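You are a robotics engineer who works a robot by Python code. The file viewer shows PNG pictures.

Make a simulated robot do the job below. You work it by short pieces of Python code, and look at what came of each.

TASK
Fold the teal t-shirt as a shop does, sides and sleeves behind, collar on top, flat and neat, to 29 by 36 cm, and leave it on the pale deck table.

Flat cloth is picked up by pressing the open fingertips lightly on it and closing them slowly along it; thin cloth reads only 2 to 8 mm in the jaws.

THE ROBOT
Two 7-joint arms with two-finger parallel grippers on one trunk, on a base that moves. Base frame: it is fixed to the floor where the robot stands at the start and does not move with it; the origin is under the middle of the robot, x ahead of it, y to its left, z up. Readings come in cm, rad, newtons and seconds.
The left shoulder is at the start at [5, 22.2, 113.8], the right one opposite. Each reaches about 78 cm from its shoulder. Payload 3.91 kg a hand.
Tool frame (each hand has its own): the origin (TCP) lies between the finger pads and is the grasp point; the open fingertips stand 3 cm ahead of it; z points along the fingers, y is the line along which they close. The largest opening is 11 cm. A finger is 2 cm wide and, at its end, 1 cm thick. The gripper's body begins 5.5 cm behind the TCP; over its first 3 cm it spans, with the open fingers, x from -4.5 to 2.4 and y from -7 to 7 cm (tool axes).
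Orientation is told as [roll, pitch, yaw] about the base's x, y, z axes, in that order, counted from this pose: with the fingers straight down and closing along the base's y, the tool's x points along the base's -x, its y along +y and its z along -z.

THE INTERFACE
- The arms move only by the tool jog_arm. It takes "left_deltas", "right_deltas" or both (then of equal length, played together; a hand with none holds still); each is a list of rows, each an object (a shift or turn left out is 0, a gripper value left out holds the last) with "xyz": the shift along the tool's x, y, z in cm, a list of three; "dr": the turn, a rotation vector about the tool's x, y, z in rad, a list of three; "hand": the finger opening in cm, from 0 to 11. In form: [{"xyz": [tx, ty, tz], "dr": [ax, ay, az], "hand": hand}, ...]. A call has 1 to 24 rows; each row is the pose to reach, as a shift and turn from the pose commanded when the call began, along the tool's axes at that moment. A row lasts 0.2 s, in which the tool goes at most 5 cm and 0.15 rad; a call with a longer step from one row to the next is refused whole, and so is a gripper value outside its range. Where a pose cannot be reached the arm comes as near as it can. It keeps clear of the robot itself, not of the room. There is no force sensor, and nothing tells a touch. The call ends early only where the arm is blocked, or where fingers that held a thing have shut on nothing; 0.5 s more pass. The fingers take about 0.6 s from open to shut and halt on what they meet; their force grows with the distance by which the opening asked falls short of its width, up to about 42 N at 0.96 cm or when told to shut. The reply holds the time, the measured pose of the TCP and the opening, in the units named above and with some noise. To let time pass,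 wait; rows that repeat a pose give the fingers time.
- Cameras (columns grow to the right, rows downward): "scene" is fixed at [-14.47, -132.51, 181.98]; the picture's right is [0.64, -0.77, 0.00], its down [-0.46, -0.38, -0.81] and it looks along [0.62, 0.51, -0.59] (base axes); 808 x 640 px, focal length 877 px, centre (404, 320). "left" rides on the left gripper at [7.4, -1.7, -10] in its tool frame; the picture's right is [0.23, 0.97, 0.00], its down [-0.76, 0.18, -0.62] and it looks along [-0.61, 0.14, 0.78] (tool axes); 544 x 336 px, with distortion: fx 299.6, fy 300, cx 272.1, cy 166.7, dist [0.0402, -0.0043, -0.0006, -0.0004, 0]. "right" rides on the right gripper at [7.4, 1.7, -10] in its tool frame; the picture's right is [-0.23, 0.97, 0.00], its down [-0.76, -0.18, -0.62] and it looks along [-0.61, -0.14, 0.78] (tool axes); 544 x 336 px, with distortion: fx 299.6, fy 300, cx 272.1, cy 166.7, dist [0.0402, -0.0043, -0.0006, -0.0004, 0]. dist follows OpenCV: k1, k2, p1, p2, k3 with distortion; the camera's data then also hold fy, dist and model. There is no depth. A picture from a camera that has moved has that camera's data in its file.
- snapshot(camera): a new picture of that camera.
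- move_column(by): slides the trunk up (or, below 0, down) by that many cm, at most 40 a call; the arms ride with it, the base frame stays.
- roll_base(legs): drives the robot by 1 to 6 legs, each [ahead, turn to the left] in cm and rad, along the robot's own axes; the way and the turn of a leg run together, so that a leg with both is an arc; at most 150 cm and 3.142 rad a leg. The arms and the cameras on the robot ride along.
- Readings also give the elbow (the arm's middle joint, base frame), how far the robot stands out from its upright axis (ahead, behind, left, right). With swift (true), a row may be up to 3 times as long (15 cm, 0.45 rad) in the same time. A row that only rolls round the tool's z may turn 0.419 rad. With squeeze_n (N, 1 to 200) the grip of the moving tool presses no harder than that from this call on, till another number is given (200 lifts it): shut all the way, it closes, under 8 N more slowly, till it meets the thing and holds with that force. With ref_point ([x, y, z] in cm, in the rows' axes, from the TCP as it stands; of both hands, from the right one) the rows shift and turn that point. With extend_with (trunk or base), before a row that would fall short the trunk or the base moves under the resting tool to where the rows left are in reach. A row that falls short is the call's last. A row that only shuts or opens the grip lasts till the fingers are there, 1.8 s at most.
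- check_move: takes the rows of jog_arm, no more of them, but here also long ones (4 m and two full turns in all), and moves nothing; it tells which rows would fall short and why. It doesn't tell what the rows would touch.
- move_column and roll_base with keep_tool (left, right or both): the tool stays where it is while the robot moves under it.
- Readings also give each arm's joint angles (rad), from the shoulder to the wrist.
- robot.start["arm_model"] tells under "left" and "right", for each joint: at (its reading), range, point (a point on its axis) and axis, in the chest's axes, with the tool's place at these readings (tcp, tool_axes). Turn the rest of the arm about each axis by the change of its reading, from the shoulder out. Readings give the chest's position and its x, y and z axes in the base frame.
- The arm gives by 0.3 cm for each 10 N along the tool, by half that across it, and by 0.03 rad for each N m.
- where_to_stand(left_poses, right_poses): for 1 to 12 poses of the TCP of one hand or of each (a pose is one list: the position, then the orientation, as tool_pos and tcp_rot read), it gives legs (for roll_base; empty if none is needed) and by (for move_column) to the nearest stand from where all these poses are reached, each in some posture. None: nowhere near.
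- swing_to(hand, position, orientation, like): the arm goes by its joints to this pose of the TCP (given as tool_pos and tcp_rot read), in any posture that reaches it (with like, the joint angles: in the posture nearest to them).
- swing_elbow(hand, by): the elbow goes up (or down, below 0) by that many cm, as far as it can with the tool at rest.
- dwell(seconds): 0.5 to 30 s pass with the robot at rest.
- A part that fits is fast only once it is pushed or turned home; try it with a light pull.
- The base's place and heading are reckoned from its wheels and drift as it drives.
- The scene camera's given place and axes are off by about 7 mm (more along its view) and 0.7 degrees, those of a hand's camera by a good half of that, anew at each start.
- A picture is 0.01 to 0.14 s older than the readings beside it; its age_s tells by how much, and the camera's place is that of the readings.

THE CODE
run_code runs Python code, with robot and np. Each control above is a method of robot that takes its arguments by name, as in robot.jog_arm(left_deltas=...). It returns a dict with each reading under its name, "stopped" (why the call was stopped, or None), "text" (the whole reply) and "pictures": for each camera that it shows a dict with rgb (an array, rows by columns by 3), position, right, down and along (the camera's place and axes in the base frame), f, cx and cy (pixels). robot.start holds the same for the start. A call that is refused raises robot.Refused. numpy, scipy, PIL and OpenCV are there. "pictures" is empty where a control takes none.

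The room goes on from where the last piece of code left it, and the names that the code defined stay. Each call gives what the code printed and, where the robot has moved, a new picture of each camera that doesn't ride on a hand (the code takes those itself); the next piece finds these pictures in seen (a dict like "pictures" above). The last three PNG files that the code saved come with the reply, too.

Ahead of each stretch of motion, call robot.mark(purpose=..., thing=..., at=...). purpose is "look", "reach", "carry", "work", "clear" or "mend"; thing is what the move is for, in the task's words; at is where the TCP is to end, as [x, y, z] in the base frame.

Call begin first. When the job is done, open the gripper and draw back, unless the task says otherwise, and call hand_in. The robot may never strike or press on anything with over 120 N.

Request:
begin()

```text
The code runs in /workdir/runs/start0.
time_s: 0.0
left_tool_pos: [40.16, -4.23, 114.02]
left_tcp_rot: [-0.002, 0.0, 0.002]
left_width: 11.0
left_joint angles: [2.438, -0.009, -2.073, 1.363, -0.607, 1.415, -2.086]
left_elbow: [25.0, 20.2, 135.8]
right_tool_pos: [28.47, -42.08, 113.32]
right_tcp_rot: [-0.002, 0.002, 0.0]
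right_width: 11.0
right_joint angles: [0.429, 2.115, -0.143, 1.962, 2.155, -1.67, 0.262]
right_elbow: [0.5, -47.8, 128.4]
trunk travel left (down, up): [-38.0, 10.3]
robot x, y, heading: [-0.33, -0.16, -0.001]
stands out: [45.0, 29.0, 29.0, 55.0]
chest position: [0.0, 0.0, 113.77]
chest axes: [[1.0, 0.0, 0.0], [0.0, 1.0, 0.0], [0.0, 0.0, 1.0]]
at 0 s; pictures: scene
```

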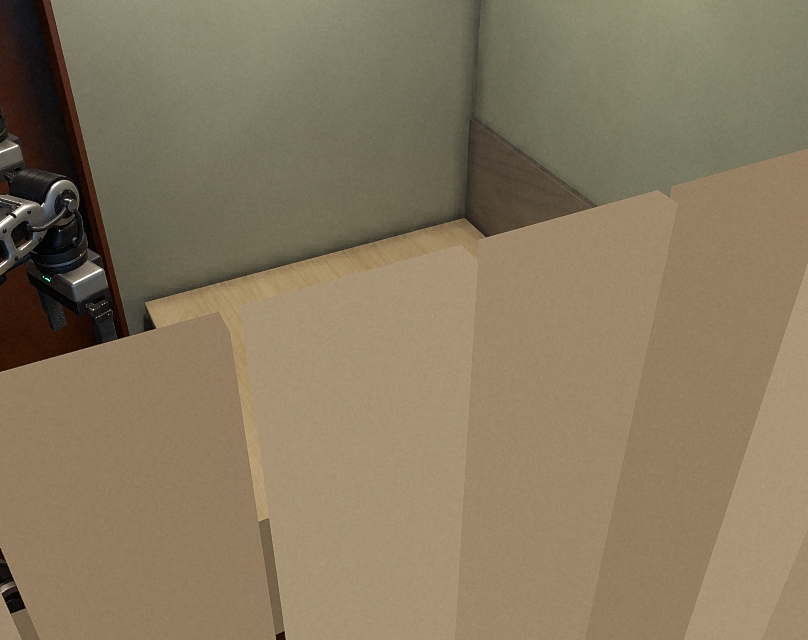

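```python
from PIL import Image
import json
def save(p,name,s=2):
    im=Image.fromarray(p['rgb']); im=im.resize((im.width*s,im.height*s),Image.LANCZOS); im.save(name)
L=robot.snapshot(camera='left'); R=robot.snapshot(camera='right')
print(L.keys()); print(L['text'])
pl=L['pictures']['left']; pr=R['pictures']['right']
print({k:v for k,v in pl.items() if k!='rgb'})
print({k:v for k,v in pr.items() if k!='rgb'})
save(pl,'l.png'); save(pr,'r.png')
print(robot.start['arm_model'])
print([k for k in robot.start])
```

```text
dict_keys(['stopped', 'text', 'taken', 'pictures'])
taken
{'position': array([ 32.83,  -5.98, 123.91]), 'right': array([-2.275e-01,  9.738e-01, -2.000e-04]), 'down': array([0.7604, 0.1778, 0.6246]), 'along': array([ 0.6083,  0.142 , -0.781 ]), 'f': 299.6, 'cx': 272.1, 'cy': 166.7, 'fy': 300.0, 'dist': array([ 0.0402, -0.0043, -0.0006, -0.0004,  0.    ]), 'model': 'radial', 'age_s': 0.09}
{'position': array([ 21.13, -40.21, 123.26]), 'right': array([ 2.279e-01,  9.738e-01, -2.000e-04]), 'down': array([ 0.7617, -0.178 ,  0.6231]), 'along': array([ 0.6067, -0.1421, -0.7821]), 'f': 299.6, 'cx': 272.1, 'cy': 166.7, 'fy': 300.0, 'dist': array([ 0.0402, -0.0043, -0.0006, -0.0004,  0.    ]), 'model': 'radial', 'age_s': 0.089}
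{'left': {'at': [2.4377, -0.0089, -2.07328, 1.36328, -0.6072, 1.41459, -2.08584], 'range': [[-1.15192, 2.96706], [-0.40143, 2.56563], [-2.56563, 2.56563], [0.03491, 2.51327], [-2.86234, 2.86234], [-2.00713, 2.00713], [-3.00197, 3.00197]], 'point': [[5.0, 15.78, 0.0], [5.0, 22.22, 0.0], [10.78, 22.14, 6.81], [24.98, 20.21, 22.05], [30.59, 12.63, 22.26], [40.14, -4.2, 19.25], [40.15, -4.21, 13.75]], 'axis': [[0.0, -1.0, 0.0], [-0.7624, 0.0, 0.6472], [-0.6471, 0.0089, -0.7623], [0.6709, 0.4816, -0.5639], [-0.4877, 0.8594, 0.1538], [0.8697, 0.4936, -0.0002], [-0.0007, 0.0016, 1.0]], 'slides': [False, False, False, False, False, False, False], 'tcp': [40.16, -4.23, 0.25], 'tool_axes': [[-1.0, -0.0011, -0.0007], [-0.0011, 1.0, -0.0016], [0.0007, -0.0016, -1.0]]}, 'right': {'at': [0.42953, 2.11534, -0.14382, 1.96245, 2.15478, -1.6708, 0.2618], 'range': [[-1.15192, 2.96706], [-0.40143, 2.56563], [-2.56563, 2.56563], [0.03491, 2.51327], [-2.86234, 2.86234], [-2.00713, 2.00713], [-3.00197, 3.00197]], 'point': [[5.0, -15.78, 0.0], [5.0, -22.22, 0.0], [3.07, -29.86, 4.2], [0.48, -47.83, 14.62], [9.67, -47.09, 16.62], [28.49, -42.04, 18.54], [28.48, -42.05, 13.04]], 'axis': [[0.0, -1.0, 0.0], [-0.9091, 0.0, -0.4165], [-0.2157, -0.8554, 0.471], [-0.2222, 0.5127, 0.8293], [0.9612, 0.2578, 0.0982], [0.2589, -0.9659, 0.0016], [-0.0012, -0.002, -1.0]], 'slides': [False, False, False, False, False, False, False], 'tcp': [28.47, -42.08, -0.46], 'tool_axes': [[-1.0, 0.0, 0.0012], [0.0, 1.0, -0.002], [-0.0012, -0.002, -1.0]]}}
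['stopped', 'text', 'time_s', 'left_tool_pos', 'left_tcp_rot', 'left_width', 'left_joint angles', 'left_elbow', 'right_tool_pos', 'right_tcp_rot', 'right_width', 'right_joint angles', 'right_elbow', 'trunk travel left (down, up)', 'robot x, y, heading', 'stands out', 'chest position', 'chest axes', 'pictures', 'arm_model']
at 0 s; pictures: l.png, r.png
```

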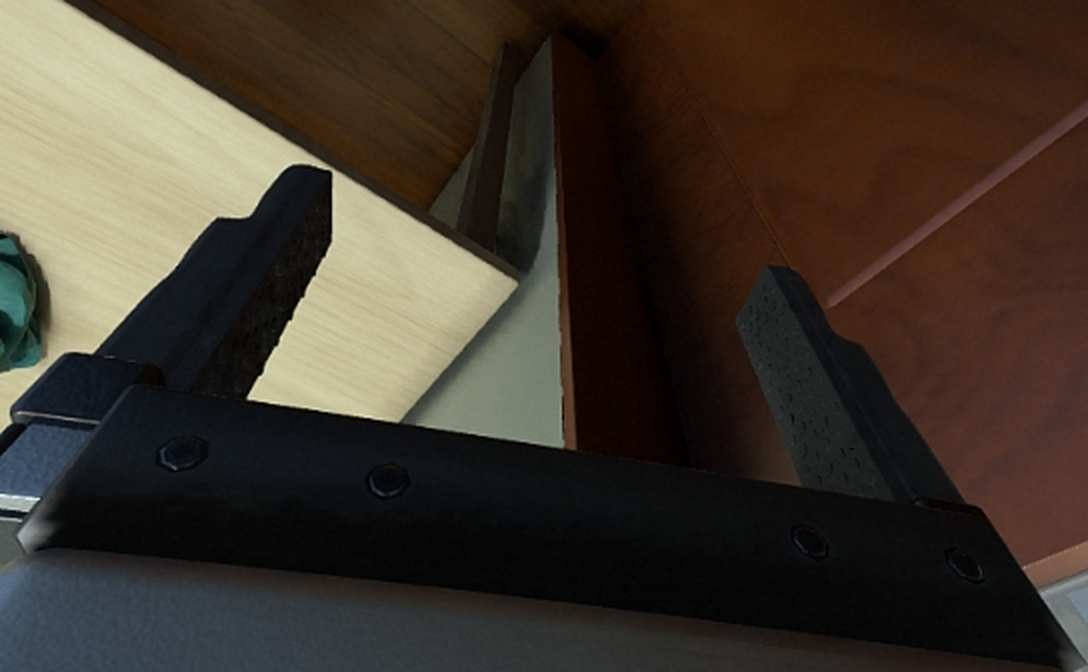

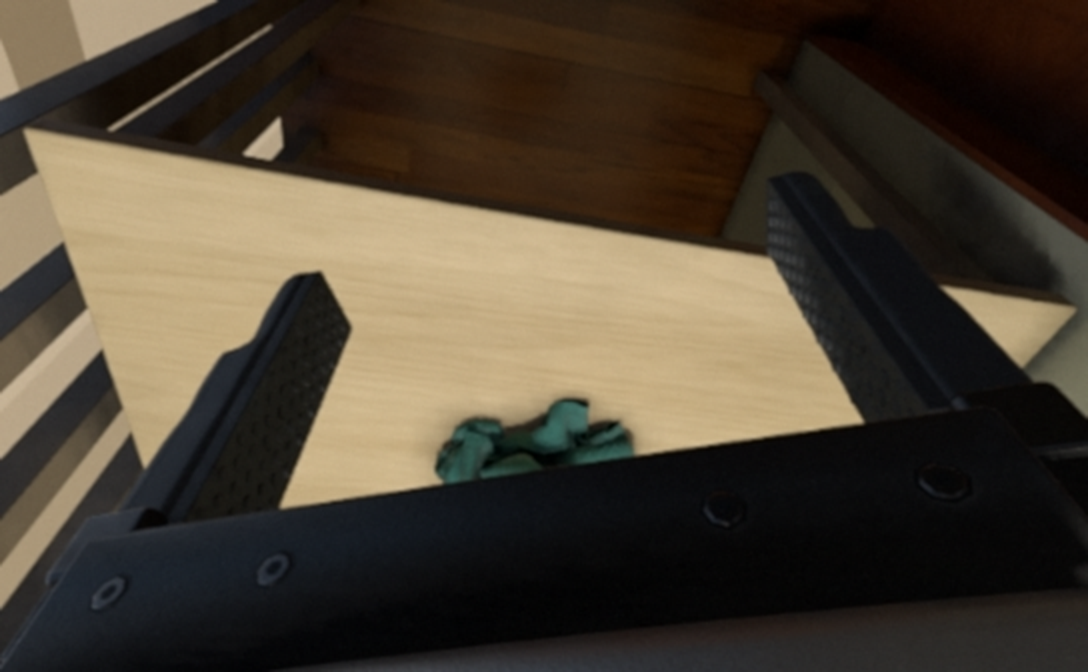

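```python
import cv2
from scipy.spatial.transform import Rotation as Rot
def Kof(p): return np.array([[p['f'],0,p['cx']],[0,p.get('fy',p['f']),p['cy']],[0,0,1.]])
def Rof(p): return np.array([p['right'],p['down'],p['along']],float)
def ray(p,u,v):
    d=np.array(p.get('dist',np.zeros(5)),float)
    n=cv2.undistortPoints(np.array([[[u,v]]],float),Kof(p),d)[0,0]
    r=Rof(p).T@np.array([n[0],n[1],1.]); return np.array(p['position'],float), r/np.linalg.norm(r)
def onz(p,u,v,z):
    o,r=ray(p,u,v); return o+r*(z-o[2])/r[2]
def proj(p,P):
    P=np.atleast_2d(np.array(P,float)); c=(P-np.array(p['position']))@Rof(p).T
    d=np.array(p.get('dist',np.zeros(5)),float)
    x=c[:,0]/c[:,2]; y=c[:,1]/c[:,2]; r2=x*x+y*y
    k=1+d[0]*r2+d[1]*r2*r2
    xd=x*k+2*d[2]*x*y+d[3]*(r2+2*x*x); yd=y*k+d[2]*(r2+2*y*y)+2*d[3]*x*y
    K=Kof(p); uv=np.stack([K[0,0]*xd+K[0,2],K[1,1]*yd+K[1,2]],1)
    uv[(c[:,2]<=0)|(r2>2.5)]=-1e4
    return uv
def tri(obs):
    A=np.zeros((3,3));b=np.zeros(3);rs=[]
    for p,u,v in obs:
        o,r=ray(p,u,v);M=np.eye(3)-np.outer(r,r);A+=M;b+=M@o;rs.append((o,M))
    X=np.linalg.solve(A,b); return X,[round(float(np.linalg.norm(M@(X-o))),2) for o,M in rs]
np.set_printoptions(precision=2,suppress=True)
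ps=robot.start['pictures']['scene']
print(tri([(pl,260,140),(pr,537.5,154)]))
print(tri([(pl,260,140),(pr,537.5,154),(ps,146,302)]))
X,_=tri([(pl,260,140),(pr,537.5,154),(ps,146,302)])
z=X[2]
for n,(p,u,v) in dict(nearR=(pr,12,64),edgeR=(pr,72,232),farL=(ps,465,218),nearR2=(ps,259,520),shirt1=(pr,220,235),shirt2=(pr,315,222),shirt3=(pr,285,200),edgeL=(pl,201,211)).items(): print(n,onz(p,u,v,z))
save(ps,'s.png')
```

```text
(array([63.04, -1.42, 78.78]), [0.48, 0.48])
(array([62.41, -1.72, 80.27]), [0.81, 0.75, 0.95])
nearR [ 28.19 -79.47  80.27]
edgeR [ 62.24 -94.47  80.27]
farL [131.73 -29.65  80.27]
nearR2 [ 39.3  -59.77  80.27]
shirt1 [ 70.8  -63.78  80.27]
shirt2 [ 71.33 -42.51  80.27]
shirt3 [ 63.4  -47.44  80.27]
edgeL [81.86 -9.92 80.27]
at 0 s; pictures: s.png
```

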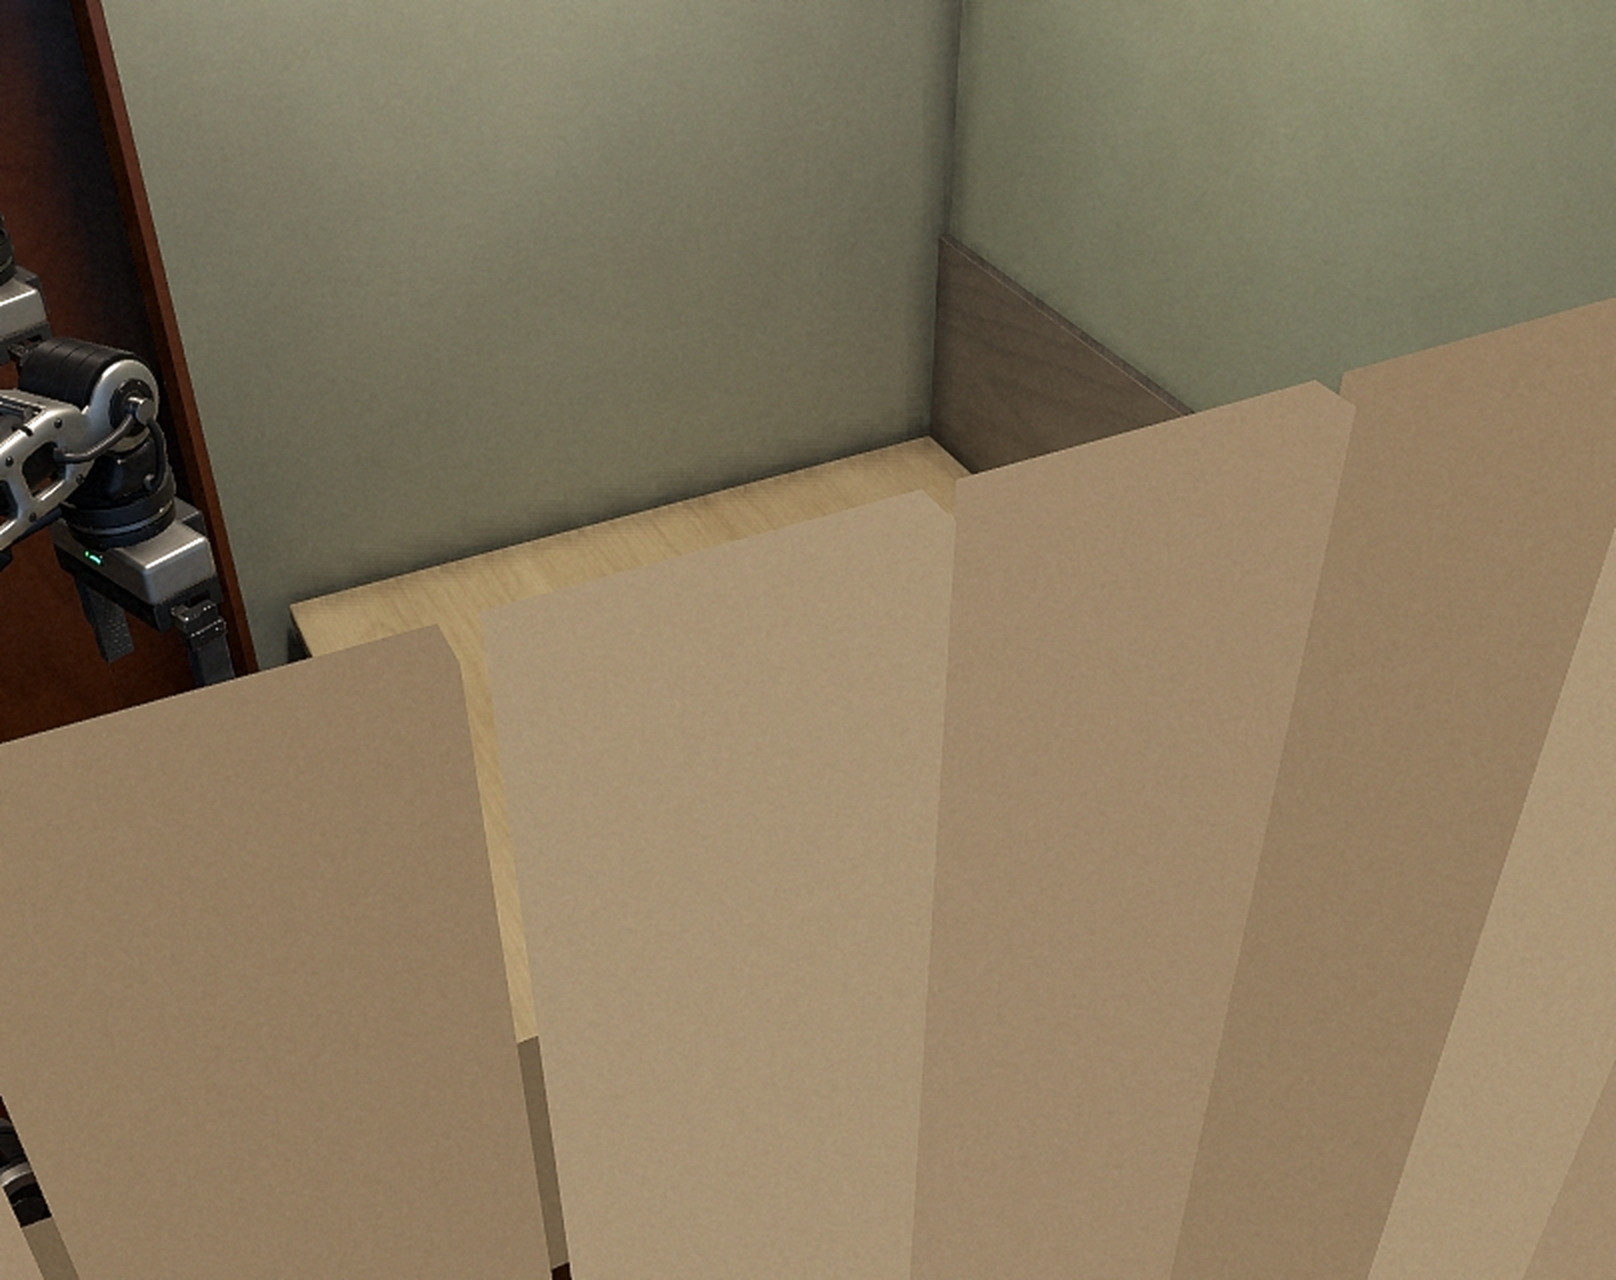

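```python
print('doorframe foot',tri([(pl,276.5,16.5),(pr,404,20)]), onz(pl,276.5,16.5,0), onz(pr,404,20,0))
print('leg foot', tri([(pl,253,21),(pr,381,36)]))
for n,(p,u,v) in dict(f1=(pl,300,27),f2=(pl,320,0),f3=(pl,215,105),f4=(pr,362,115),f5=(pr,440,5),rl=(pr,160,62),rl2=(pr,158,28),rl3=(pr,175,3),r4=(pr,140,80)).items(): print(n,onz(p,u,v,0))
def bright(p,name,s=2,g=0.5):
    a=(255*(p['rgb']/255.)**g).astype(np.uint8); im=Image.fromarray(a); im.resize((im.width*s,im.height*s),Image.LANCZOS).save(name)
bright(pl,'l.png',3); bright(pr,'r.png',3)
```

```text
doorframe foot (array([59.27,  1.59, -0.01]), [0.52, 0.52]) [58.76  1.76  0.  ] [59.77  1.43  0.  ]
leg foot (array([62.8 , -6.75,  0.27]), [0.6, 0.6])
f1 [60.24 11.4   0.  ]
f2 [49.98 15.89  0.  ]
f3 [100.4 -16.8  -0. ]
f4 [ 96.58 -15.35   0.  ]
f5 [57.78 13.72  0.  ]
rl [ 53.2  -94.73   0.  ]
rl2 [ 41.27 -89.53   0.  ]
rl3 [ 34.94 -79.62  -0.  ]
r4 [  58.34 -106.43    0.  ]
at 0 s; pictures: l.png, r.png
```

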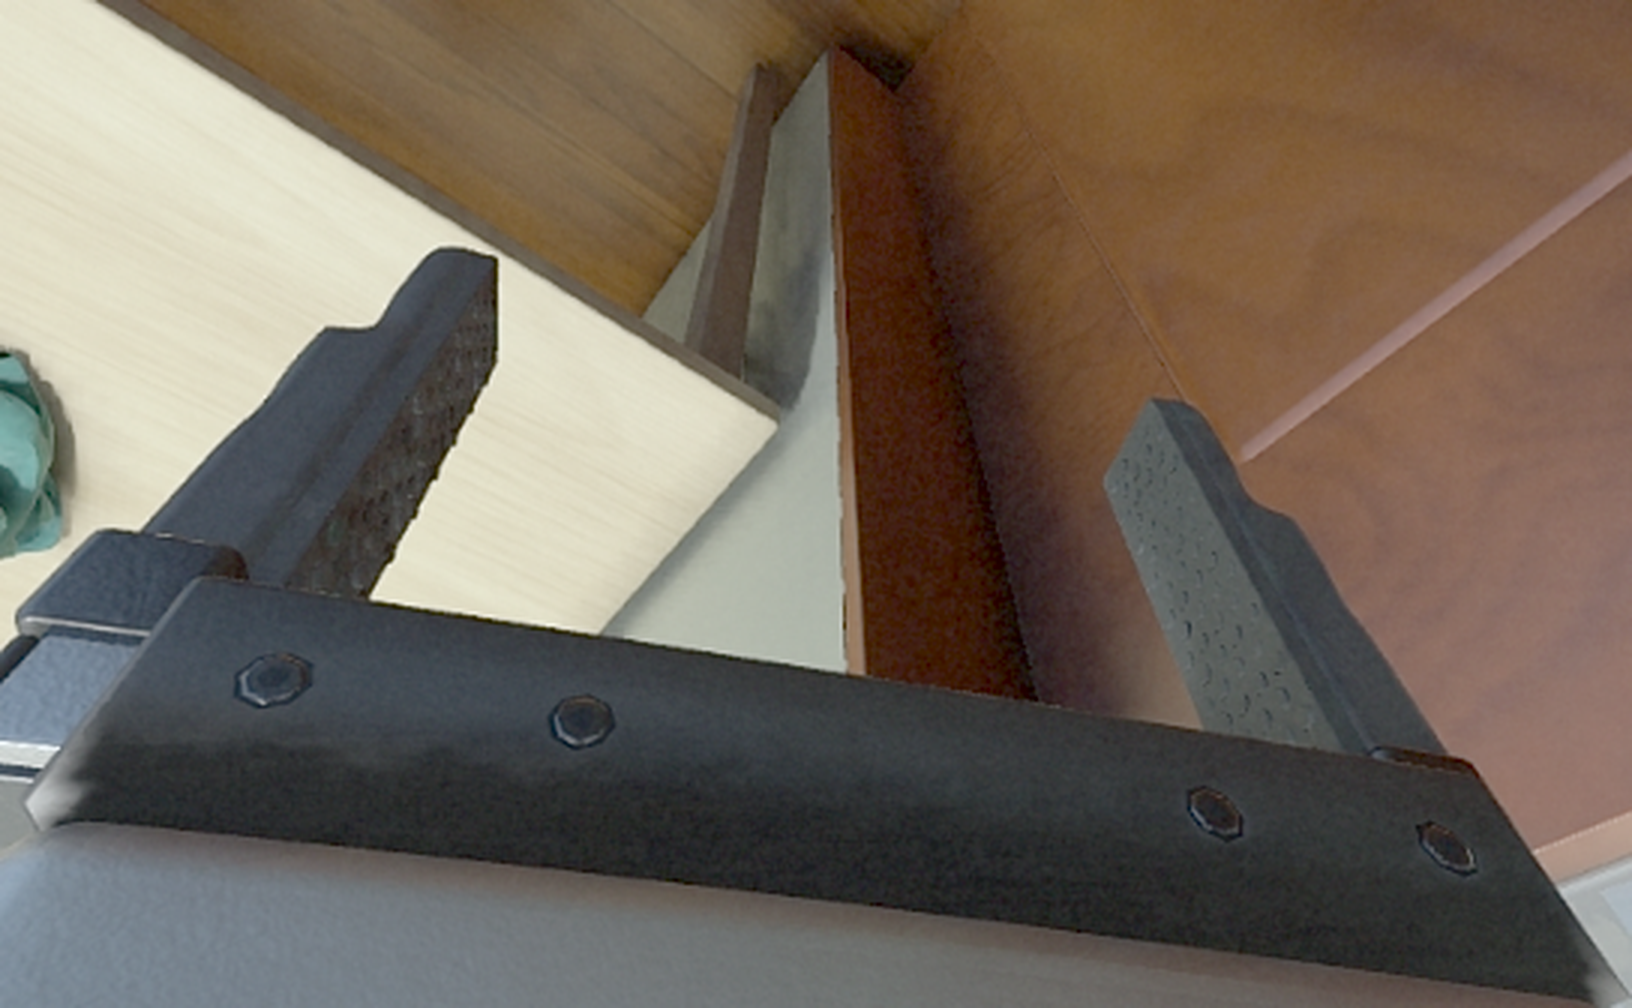

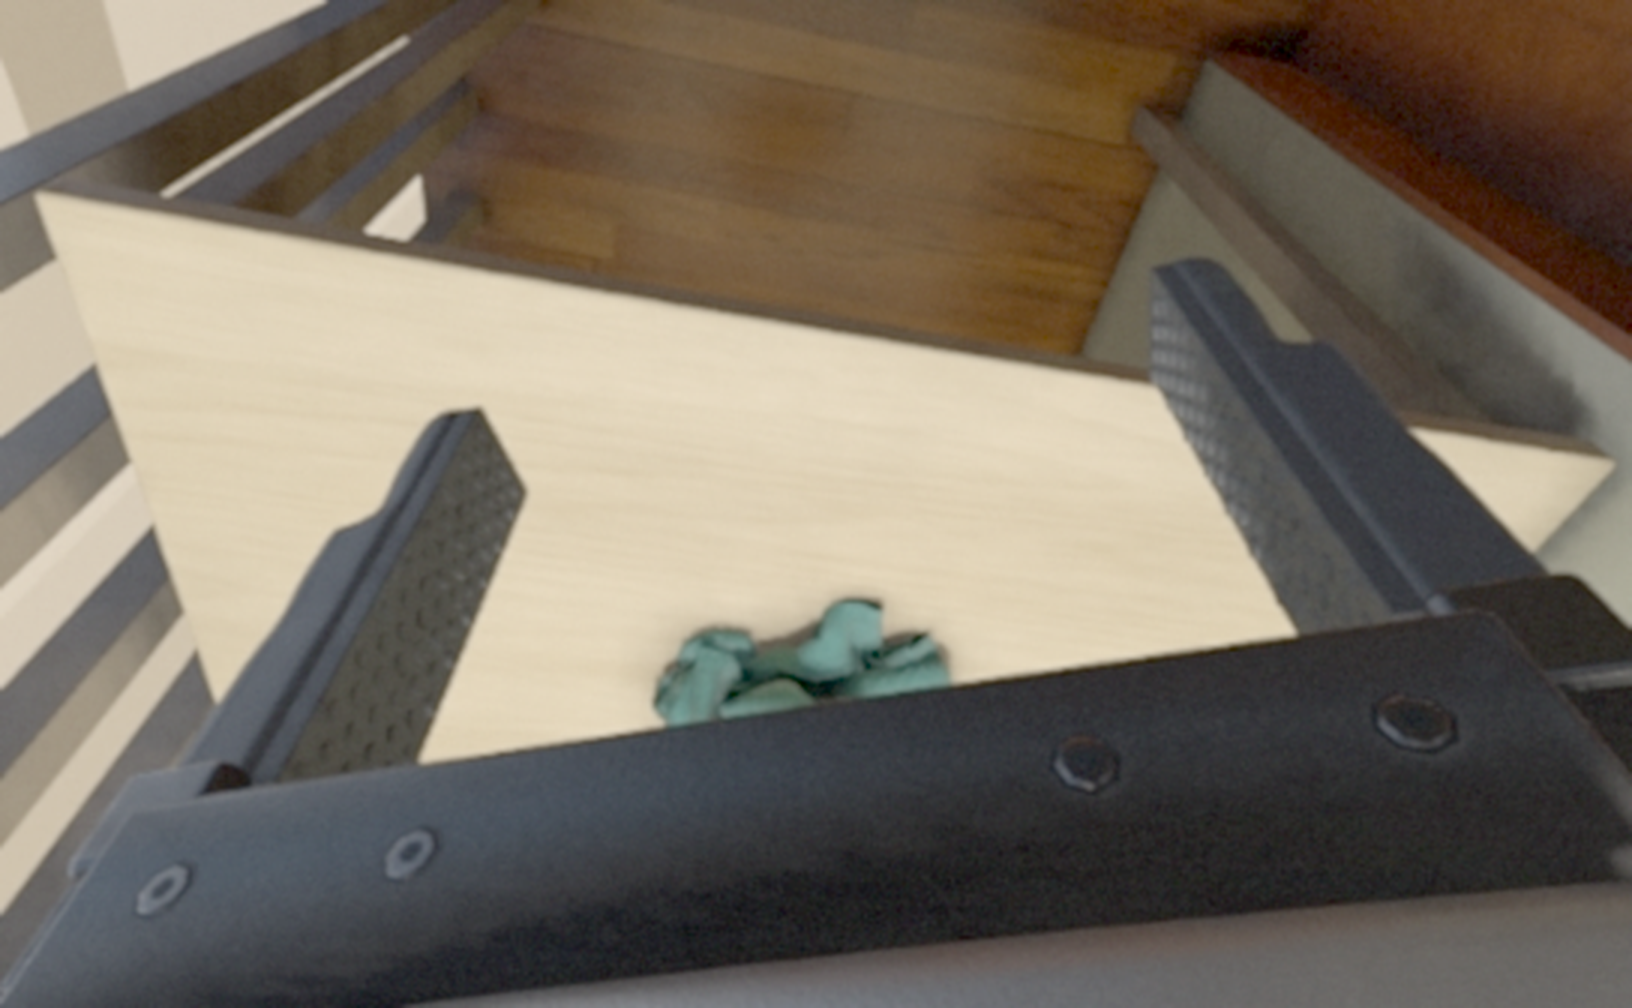

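```python
AM=robot.start['arm_model']
def fk(h,q):
    m=AM[h]; Rm=np.eye(3); t=np.zeros(3); pts=[]; axs=[]
    for i in range(7):
        a=np.array(m['axis'][i]);a=a/np.linalg.norm(a); p=np.array(m['point'][i])
        pts.append(Rm@p+t); axs.append(Rm@a)
        Ri=Rot.from_rotvec(a*(q[i]-m['at'][i])).as_matrix()
        t=t+Rm@(p-Ri@p); Rm=Rm@Ri
    return Rm@np.array(m['tcp'])+t, Rm@np.array(m['tool_axes']).T, np.array(pts), np.array(axs)
for h in ('left','right'):
    P,Rm,pts,axs=fk(h,np.zeros(7)); print(h,P,'\n',Rm,'\n',pts,'\n',axs)
R0=np.diag([-1.,1,-1])
def rpy2R(r): return Rot.from_euler('xyz',r).as_matrix()@R0
def R2rpy(M): return Rot.from_matrix(M@R0.T).as_euler('xyz')
from scipy.optimize import least_squares
def ik(h,P,M,q0,w=0.02,elbow=None):
    rg=np.array(AM[h]['range'])
    def f(q):
        p,m,pts,_=fk(h,q)
        r=[p-P,30*Rot.from_matrix(m@M.T).as_rotvec(),w*(q-q0)]
        if elbow is not None: r.append(0.01*(pts[3]-elbow))
        return np.concatenate(r)
    s=least_squares(f,np.clip(q0,rg[:,0]+.03,rg[:,1]-.03),bounds=(rg[:,0]+.02,rg[:,1]-.02))
    return s.x,float(np.linalg.norm(f(s.x)[:6])),fk(h,s.x)[2][3]
rng=np.random.default_rng(0)
for h,sg in (('left',1),('right',-1)):
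  for P in ([40,18*sg,5],[42,18*sg,-32]):
    print(h,P); out=[]
    for k in range(25):
        rg=np.array(AM[h]['range']); q,e,el=ik(h,np.array(P,float),R0,rng.uniform(rg[:,0],rg[:,1]))
        if e<0.1: out.append((el[2],q,el))
    for o in sorted(out,key=lambda a:a[0])[::2]: print('  ',o[1],o[2])
```

```text
left [  4.99  22.22 -77.56] 
 [[-1.  0.  0.]
 [ 0.  1. -0.]
 [-0. -0. -1.]] 
 [[  5.    15.78   0.  ]
 [  5.    22.22   0.  ]
 [  5.    22.22  -8.93]
 [  6.99  22.22 -29.76]
 [  4.99  22.22 -38.97]
 [  4.99  22.22 -58.56]
 [  4.99  22.22 -64.06]] 
 [[ 0. -1.  0.]
 [ 1.  0.  0.]
 [-0.  0.  1.]
 [-0. -1.  0.]
 [-0.  0.  1.]
 [ 0. -1.  0.]
 [-0.  0.  1.]]
right [  5.01 -22.22 -77.57] 
 [[-1.  0. -0.]
 [ 0.  1. -0.]
 [ 0. -0. -1.]] 
 [[  5.   -15.78   0.  ]
 [  5.   -22.22   0.  ]
 [  5.   -22.22  -8.93]
 [  7.   -22.22 -29.77]
 [  5.01 -22.22 -38.99]
 [  5.   -22.22 -58.57]
 [  5.   -22.21 -64.07]] 
 [[ 0. -1.  0.]
 [-1.  0. -0.]
 [ 0.  0. -1.]
 [ 0. -1.  0.]
 [ 0. -0. -1.]
 [-0. -1.  0.]
 [-0. -0. -1.]]
left [40, 18, 5]
   [ 2.06  0.7  -1.42  1.65 -1.13  1.99 -2.07] [25.99 39.97 11.56]
   [ 2.06  0.7  -1.42  1.65  2.02 -1.99  1.07] [26.   39.96 11.56]
   [ 2.06  0.7  -1.42  1.65  2.02 -1.99  1.07] [26.   39.96 11.56]
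   [-0.75  2.46  1.27  1.65 -0.93  1.76 -2.21] [21.99 39.56 17.32]
   [-0.53  2.55  0.95  1.65  2.37 -1.61  0.8 ] [18.95 37.59 21.42]
left [42, 18, -32]
   [ 0.67  0.6  -0.81  1.8   0.89 -1.83  0.83] [ 21.86  37.77 -19.06]
   [ 1.26  0.78 -1.6   1.8   1.29 -1.38  1.06] [26.51 41.63 -7.09]
   [ 1.73  0.64 -2.23  1.8   1.57 -1.    1.12] [29.62 38.84  2.67]
   [ 1.91  0.48 -2.52  1.8   1.77 -0.76  1.09] [30.88 34.98  7.53]
right [40, -18, 5]
   [ 2.06  0.7  -1.42  1.65  2.02 -1.99  1.07] [ 26.   -39.97  11.57]
   [ 2.06  0.7  -1.42  1.65  2.02 -1.99  1.07] [ 26.   -39.97  11.57]
   [ 2.08  0.71 -1.45  1.65  2.03 -1.97  1.06] [ 25.75 -40.02  11.95]
   [-0.53  2.55  0.95  1.65  2.37 -1.61  0.8 ] [ 18.94 -37.58  21.44]
   [-0.53  2.55  0.95  1.65 -0.77  1.61 -2.34] [ 18.93 -37.58  21.44]
right [42, -18, -32]
   [ 0.51  0.43 -0.55  1.8   0.66 -1.99  0.66] [ 19.93 -33.56 -23.2 ]
   [ 0.97  0.74 -1.23  1.81  1.13 -1.59  0.98] [ 24.51 -40.96 -12.58]
   [ 1.51  0.74 -1.93  1.81 -1.72  1.2  -2.04] [ 28.15 -40.91  -2.19]
   [ 1.76  0.62 -2.28  1.81 -1.54  0.96 -2.02] [ 29.86 -38.34   3.51]
   [ 1.93  0.46 -2.55  1.81 -1.35  0.74 -2.06] [ 31.01 -34.43   8.05]
at 0 s; pictures: none, as the robot has not moved
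```

```python
ST={}
def upd(r):
    ST.update({k:v for k,v in r.items() if k not in('pictures','text')})
    if r.get('stopped'): print('STOPPED',r['stopped'])
    return r
upd(robot.start)
def brief():
    for h in('left','right'): print(h,ST[h+'_tool_pos'],ST[h+'_tcp_rot'],'w',ST[h+'_width'],'q',ST[h+'_joint angles'],'el',ST[h+'_elbow'])
    print(ST['robot x, y, heading'],ST['stands out'],ST['chest position'],ST['time_s'])
def snap(h): return robot.snapshot(camera=h)['pictures'][h]
q,e,el=ik('right',np.array([37,-26,6.]),rpy2R([0,0,2.3]),np.array([2.1,0.7,-1.5,1.65,2.0,-1.9,-1.2])); print(q,e,el)
q2,e,el=ik('right',np.array([37,-26,0.]),rpy2R([0,0,2.3]),np.array([2.3,0.7,-1.9,1.65,2.0,-1.7,-1.2])); print(q2,e,el)
robot.mark(purpose='look',thing='room between the robot and the pale deck table',at=[37,-26,114])
r=upd(robot.swing_to(hand='right',position=[37,-26,114],orientation=[0,0,2.3],like=list(map(float,q2))))
print(r['text'])
p1=snap('right'); bright(p1,'r.png',3,0.6)
```

```text
[ 2.29  0.94 -1.64  1.74  2.1  -1.99 -1.4 ] 1.3436602199644656e-05 [ 19.45 -45.17  12.44]
[ 2.35  1.01 -1.87  1.9   2.07 -1.79 -1.42] 8.793660871550462e-06 [ 17.88 -46.4   11.82]
time_s: 3.9
left_tool_pos: [40.17, -4.23, 114.01]
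left_tcp_rot: [-0.002, 0.0, 0.002]
left_width: 11.0
left_joint angles: [2.442, -0.01, -2.079, 1.363, -0.602, 1.412, -2.089]
left_elbow: [24.9, 20.1, 135.9]
right_tool_pos: [37.03, -26.03, 114.02]
right_tcp_rot: [-0.003, 0.0, 2.302]
right_width: 11.0
right_joint angles: [2.271, 1.019, -1.766, 1.892, 2.046, -1.833, -1.401]
right_elbow: [18.5, -46.5, 124.6]
trunk travel left (down, up): [-38.0, 10.3]
robot x, y, heading: [-0.33, -0.16, -0.001]
stands out: [45.0, 29.0, 29.0, 53.0]
chest position: [0.01, 0.0, 113.77]
chest axes: [[1.0, 0.0, -0.0001], [0.0, 1.0, -0.0001], [0.0001, 0.0001, 1.0]]
at 4 s; pictures: scene, r.png
```

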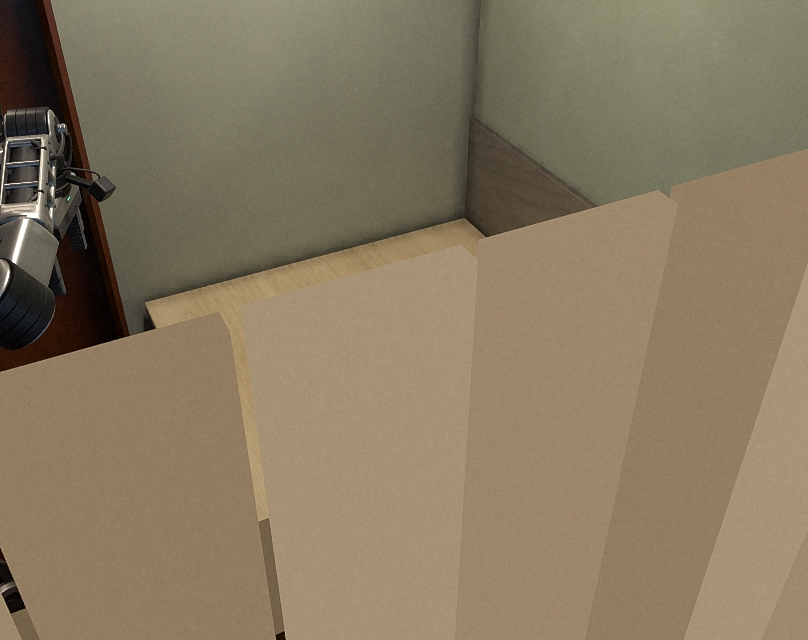

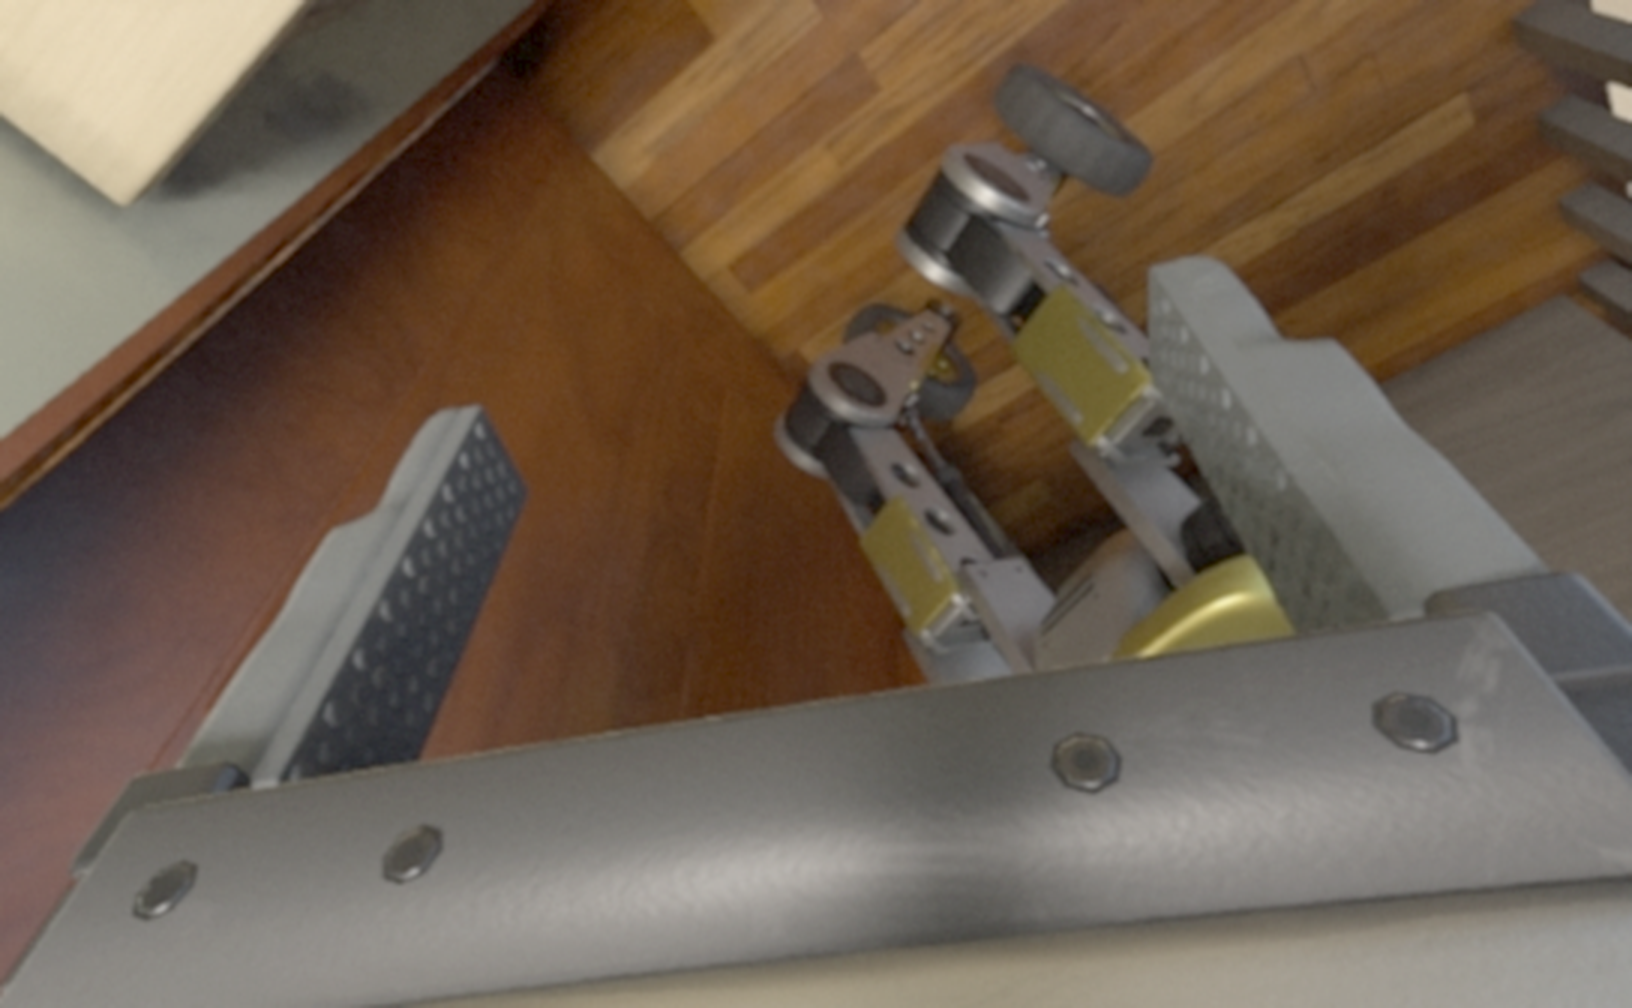

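```python
def sym(pR,pL):
    o,a=ray(p1,*pR); o,b=ray(p1,*pL)
    # o+s a = mirror(o+t b)
    Mi=np.diag([1,-1,1.]); A=np.stack([a,-Mi@b],1); s=np.linalg.lstsq(A,Mi@o-o,rcond=None)[0]
    return o+s[0]*a,o+s[1]*b
print('knee',sym((998/3,182/3),(857/3,383/3)))
print('knee front',sym((900/3,240/3),(778/3,430/3)))
print('yellow top', sym((1095/3,445/3),(925/3,635/3)))
print('wheel',sym((1020/3,68/3),(860/3,310/3)))
for y in (0,-5,-10):
  for n,(u,v) in dict(belly=(1035/3,645/3),chest=(1120/3,655/3),chest2=(1245/3,560/3)).items():
    o,a=ray(p1,u,v); print(n,o+a*(y-o[1])/a[1])
print(tri([(pl,260,140),(pr,537.5,154),(p1,122/3,206/3)]))
print(tri([(pl,260,140),(pr,537.5,154),(p1,122/3,206/3),(ps,146,302)]))
for n,(u,v) in dict(rail1=(1515,20),rail2=(1540,120),rail3=(1560,205),rail4=(1580,280),rug=(1565,295),door=(600,165),door2=(790,360)).items(): print(n,onz(p1,u/3,v/3,0))
```

```text
knee (array([  9.99, -13.4 ,  33.75]), array([10.53, 13.39, 33.57]))
knee front (array([ 21.3 , -10.45,  54.93]), array([21.49, 10.45, 54.87]))
yellow top (array([  7.36, -10.61,  73.81]), array([ 7.24, 10.61, 73.9 ]))
wheel (array([  4.67, -19.18,   0.42]), array([ 5.44, 19.17,  0.2 ]))
belly [ 6.42  0.   83.02]
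chest [-1.68  0.   80.37]
chest2 [-24.69   0.    58.13]
belly [11.68 -5.   89.32]
chest [ 4.82 -5.   87.07]
chest2 [-14.65  -5.    68.25]
belly [ 16.94 -10.    95.61]
chest [ 11.33 -10.    93.78]
chest2 [ -4.61 -10.    78.37]
(array([62.64, -1.43, 79.39]), [0.47, 0.64, 0.45])
(array([62.33, -1.71, 80.34]), [0.78, 0.81, 0.17, 0.93])
rail1 [-44.76 -51.27   0.  ]
rail2 [-58.01 -45.39   0.  ]
rail3 [-70.57 -39.62   0.  ]
rail4 [-83.21 -34.05   0.  ]
rug [-83.55 -31.61   0.  ]
door [47.01 17.9   0.  ]
door2 [10.65 31.92  0.  ]
at 4 s; pictures: none, as the robot has not moved
```

```python
robot.mark(purpose='reach',thing='teal t-shirt on the pale deck table',at=[60,-45,114])
r=upd(robot.roll_base(legs=[[0,-1.45]])); brief()
p2l=snap('left'); p2r=snap('right'); bright(p2l,'l.png',2,0.7); bright(p2r,'r.png',2,0.7)
```

```text
left [0.27, -40.42, 114.02] [-0.002, -0.002, -1.459] w 11.0 q [2.44, -0.01, -2.079, 1.361, -0.602, 1.414, -2.089] el [22.8, -22.5, 135.9]
right [-21.74, -39.63, 114.01] [-0.003, 0.0, 0.841] w 11.0 q [2.269, 1.021, -1.765, 1.894, 2.047, -1.834, -1.4] el [-44.2, -23.5, 124.5]
[-0.07, -0.08, -1.457] [45.0, 29.0, 29.0, 53.0] [0.01, -0.01, 113.77] 7.9
at 8 s; pictures: scene, l.png, r.png
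```

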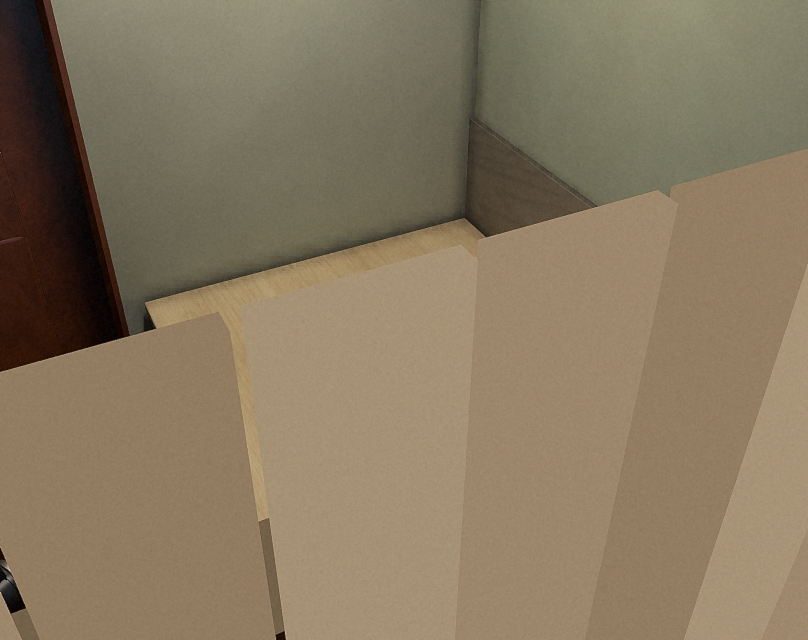

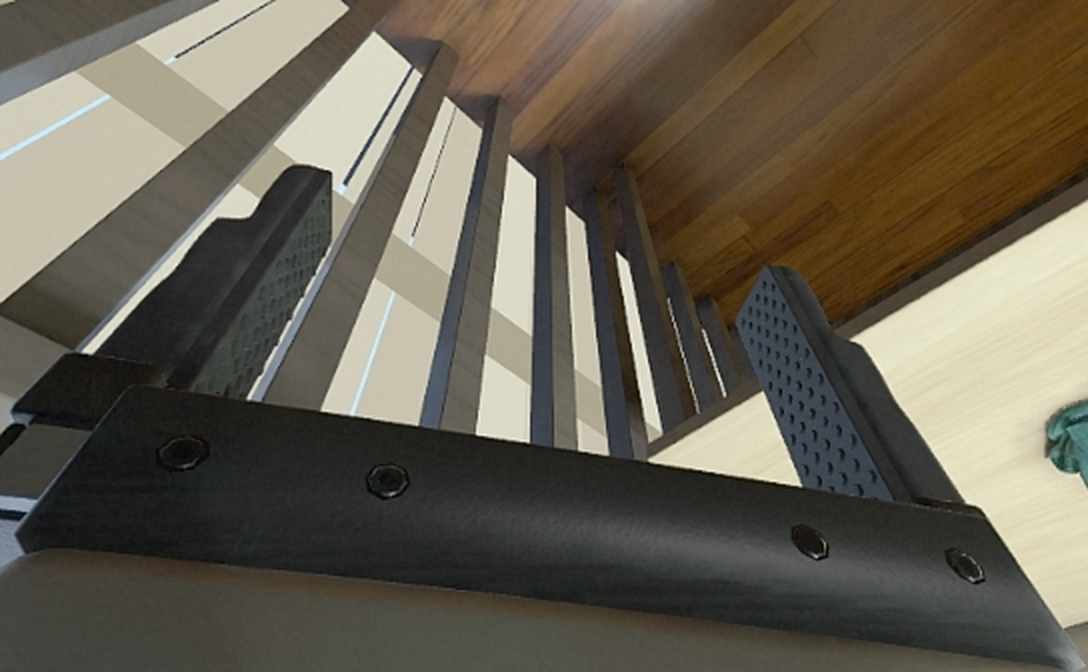

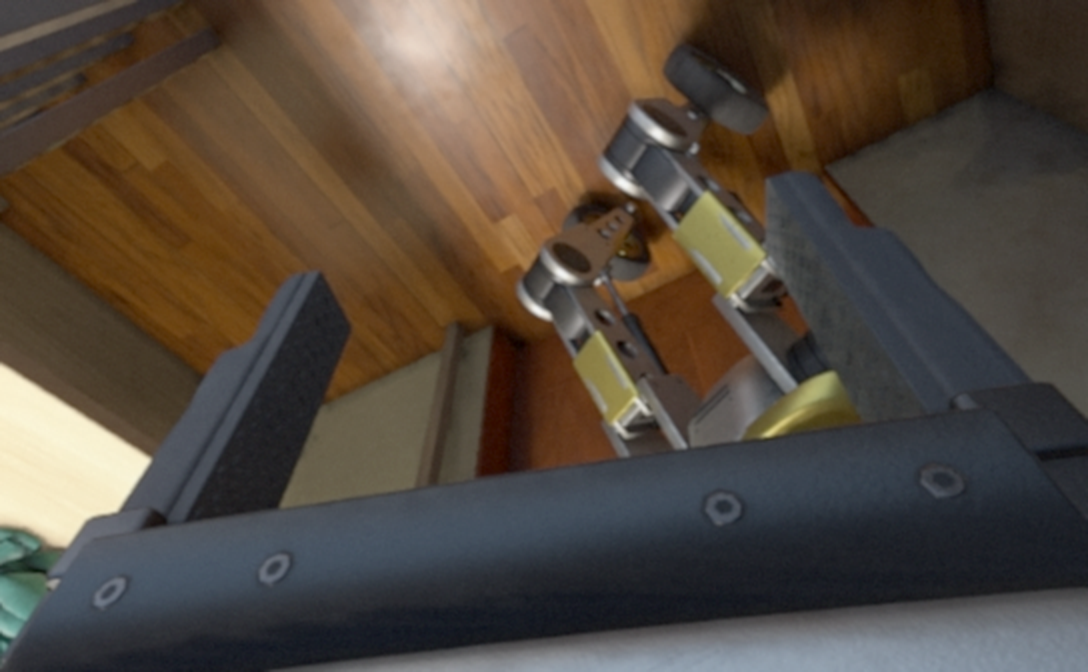

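```python
TH=-0.41; C0=np.array([62.6,-1.5,0.])
RT=Rot.from_euler('z',TH).as_matrix()
def toT(P): return (np.array(P,float)-C0)@RT
def toB(P): return np.array(P,float)@RT.T+C0
def onv(p,u,v,V):
    o,r=ray(p,u,v); o=toT(o); r=r@RT; return o+r*(V-o[1])/r[1]
for V in(-95,-105,-115,-125):
    print(V,[onv(p2l,u/2,v/2,V)[0].round(1) for u,v in[(100,100),(343,190),(390,295)]],[onv(ps,u,v,V)[[0,2]].round(1) for u,v in[(235,335),(478,260),(675,205)]])
for u,v in[(445,45),(503,98),(553,146),(625,165),(675,263)]: print(toT(onz(p2l,u/2,v/2,0)))
print('rail under',onv(p2l,2,157,-89), onv(p2l,2,157,-91))
print(toT(onz(p2l,1085/2,190/2,79.4)),toT(onz(p2l,660/2,450/2,79.4)))
print(toT(onz(p2r,990/2,88/2,0)),toT(onz(p2r,822/2,165/2,0)))
```

```text
-95 [np.float64(-63.5), np.float64(-42.8), np.float64(-33.1)] [array([ -5.3, 139.4]), array([ 17.2, 140.1]), array([ 39.6, 140. ])]
-105 [np.float64(-67.6), np.float64(-41.8), np.float64(-29.7)] [array([ -7.7, 147.1]), array([ 10.8, 147.6]), array([ 29.2, 147.5])]
-115 [np.float64(-71.8), np.float64(-40.8), np.float64(-26.2)] [array([-10. , 154.7]), array([  4.4, 155.1]), array([ 18.8, 155. ])]
-125 [np.float64(-76.0), np.float64(-39.8), np.float64(-22.8)] [array([-12.4, 162.3]), array([ -2. , 162.6]), array([  8.4, 162.5])]
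[-40.89 -88.91   0.  ]
[-26.6  -88.74  -0.  ]
[-12.57 -88.96   0.  ]
[  1.65 -81.41   0.  ]
[ 28.77 -89.75   0.  ]
rail under [-54.36 -89.    97.6 ] [-54.81 -91.    96.05]
[ -1.51 -41.8   79.4 ] [ -1.75 -84.25  79.4 ]
[-120.65    2.78    0.  ] [-89.04   1.34  -0.  ]
at 8 s; pictures: none, as the robot has not moved
```

```python
def chest():
    return np.array(ST['chest position']), np.array(ST['chest axes']).T
cp,cR=chest(); hd=ST['robot x, y, heading'][2]
qn=np.array([2.2,0.7,-1.7,1.7,2.0,-1.8,1.07])
for h,sg in(('right',-1),('left',1)):
    Pl=np.array([40,15*sg,2.]); q,e,el=ik(h,Pl,R0,qn); print(q,e,el)
    P=cp+cR@Pl
    robot.mark(purpose='reach',thing='teal t-shirt',at=list(map(float,P)))
    r=upd(robot.swing_to(hand=h,position=list(map(float,P)),orientation=[0,0,hd],like=list(map(float,q))))
brief()
```

```text
[ 2.18  0.66 -1.66  1.71  2.09 -1.78  1.08] 1.2811285823710094e-06 [ 25.37 -38.89  14.04]
Traceback (most recent call last):
  File "code9", line 10, in <module>
    r=upd(robot.swing_to(hand=h,position=list(map(float,P)),orientation=[0,0,hd],like=list(map(float,q))))
          ~~~~~~~~~~~~~~^^^^^^^^^^^^^^^^^^^^^^^^^^^^^^^^^^^^^^^^^^^^^^^^^^^^^^^^^^^^^^^^^^^^^^^^^^^^^^^^^
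Refused: it found no way there; nothing moved
at 8 s; pictures: scene
```

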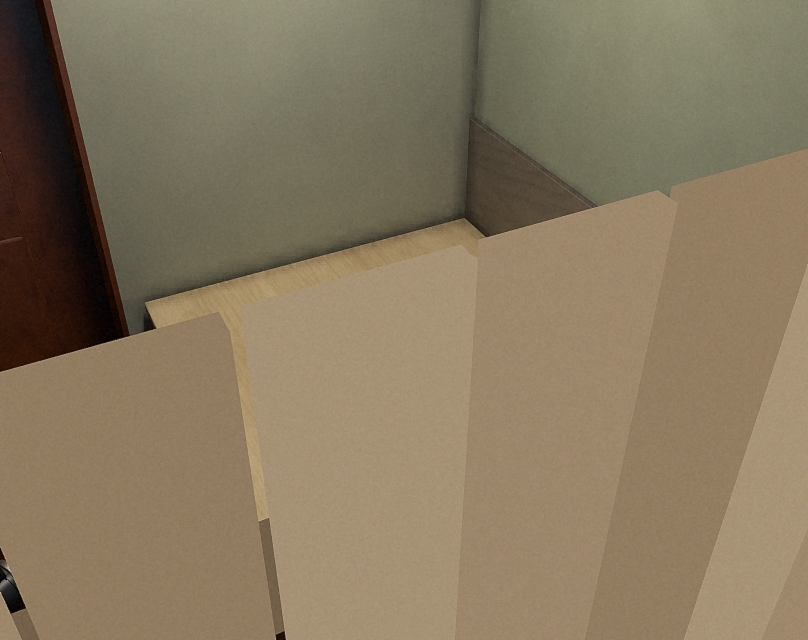

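```python
for h,sg in(('left',1),('right',-1)):
    Pl=np.array([40,15*sg,2.]); q,e,el=ik(h,Pl,R0,qn); print(q,e,el)
    P=cp+cR@Pl
    robot.mark(purpose='reach',thing='teal t-shirt',at=list(map(float,P)))
    r=upd(robot.swing_to(hand=h,position=list(map(float,P)),orientation=[0,0,hd],like=list(map(float,q))))
brief()
```

```text
[ 2.18  0.66 -1.66  1.71  2.09 -1.78  1.08] 1.2807498629866808e-06 [25.37 38.89 14.03]
[ 2.18  0.66 -1.66  1.71  2.09 -1.78  1.08] 1.2811285823710094e-06 [ 25.37 -38.89  14.04]
left [19.34, -38.1, 115.76] [0.002, -0.003, -1.459] w 11.0 q [2.154, 0.661, -1.627, 1.712, 2.072, -1.799, 1.096] el [41.5, -21.2, 127.3]
right [-10.45, -41.41, 115.75] [-0.004, 0.002, -1.461] w 11.0 q [2.14, 0.66, -1.611, 1.709, 2.066, -1.812, 1.101] el [-35.8, -30.0, 127.1]
[-0.07, -0.08, -1.457] [45.0, 29.0, 45.0, 45.0] [0.0, 0.0, 113.78] 17.0
at 17 s; pictures: scene
```

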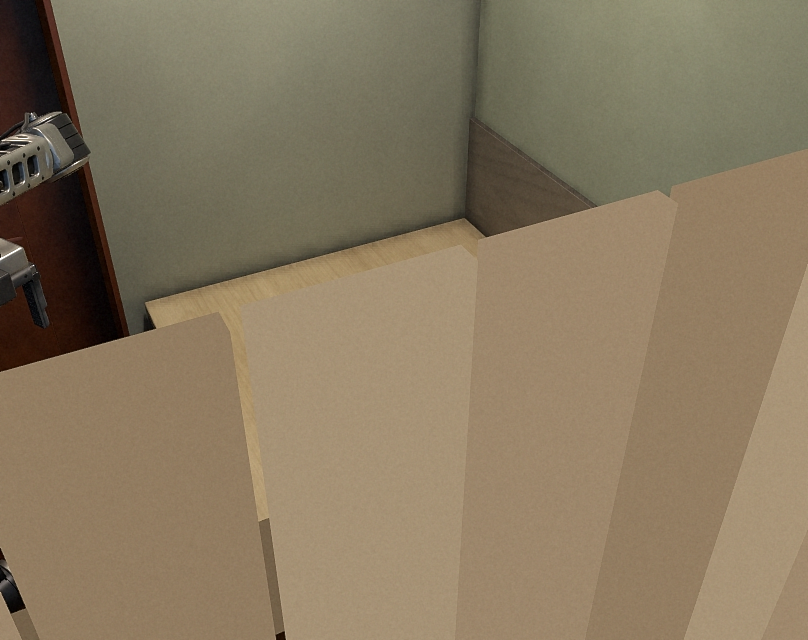

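```python
robot.mark(purpose='reach',thing='teal t-shirt',at=list(map(float,toB([16,-49,116]))))
r=upd(robot.roll_base(legs=[[10,0],[33.5*1.047,1.047]])); brief()
print(toT(ST['chest position']))
p3l=snap('left'); p3r=snap('right'); bright(p3l,'l.png',2,0.8); bright(p3r,'r.png',2,0.8)
```

```text
left [63.83, -37.57, 115.79] [0.0, 0.0, -0.382] w 11.0 q [2.154, 0.661, -1.625, 1.71, 2.073, -1.801, 1.1] el [59.6, -10.0, 127.3]
right [52.45, -65.36, 115.75] [0.002, 0.0, -0.388] w 11.0 q [2.138, 0.663, -1.607, 1.71, 2.066, -1.808, 1.098] el [30.2, -82.2, 127.0]
[20.74, -36.01, -0.392] [45.0, 29.0, 45.0, 45.0] [21.1, -36.32, 113.78] 21.1
[-24.18 -48.48 113.78]
at 21 s; pictures: scene, l.png, r.png
```

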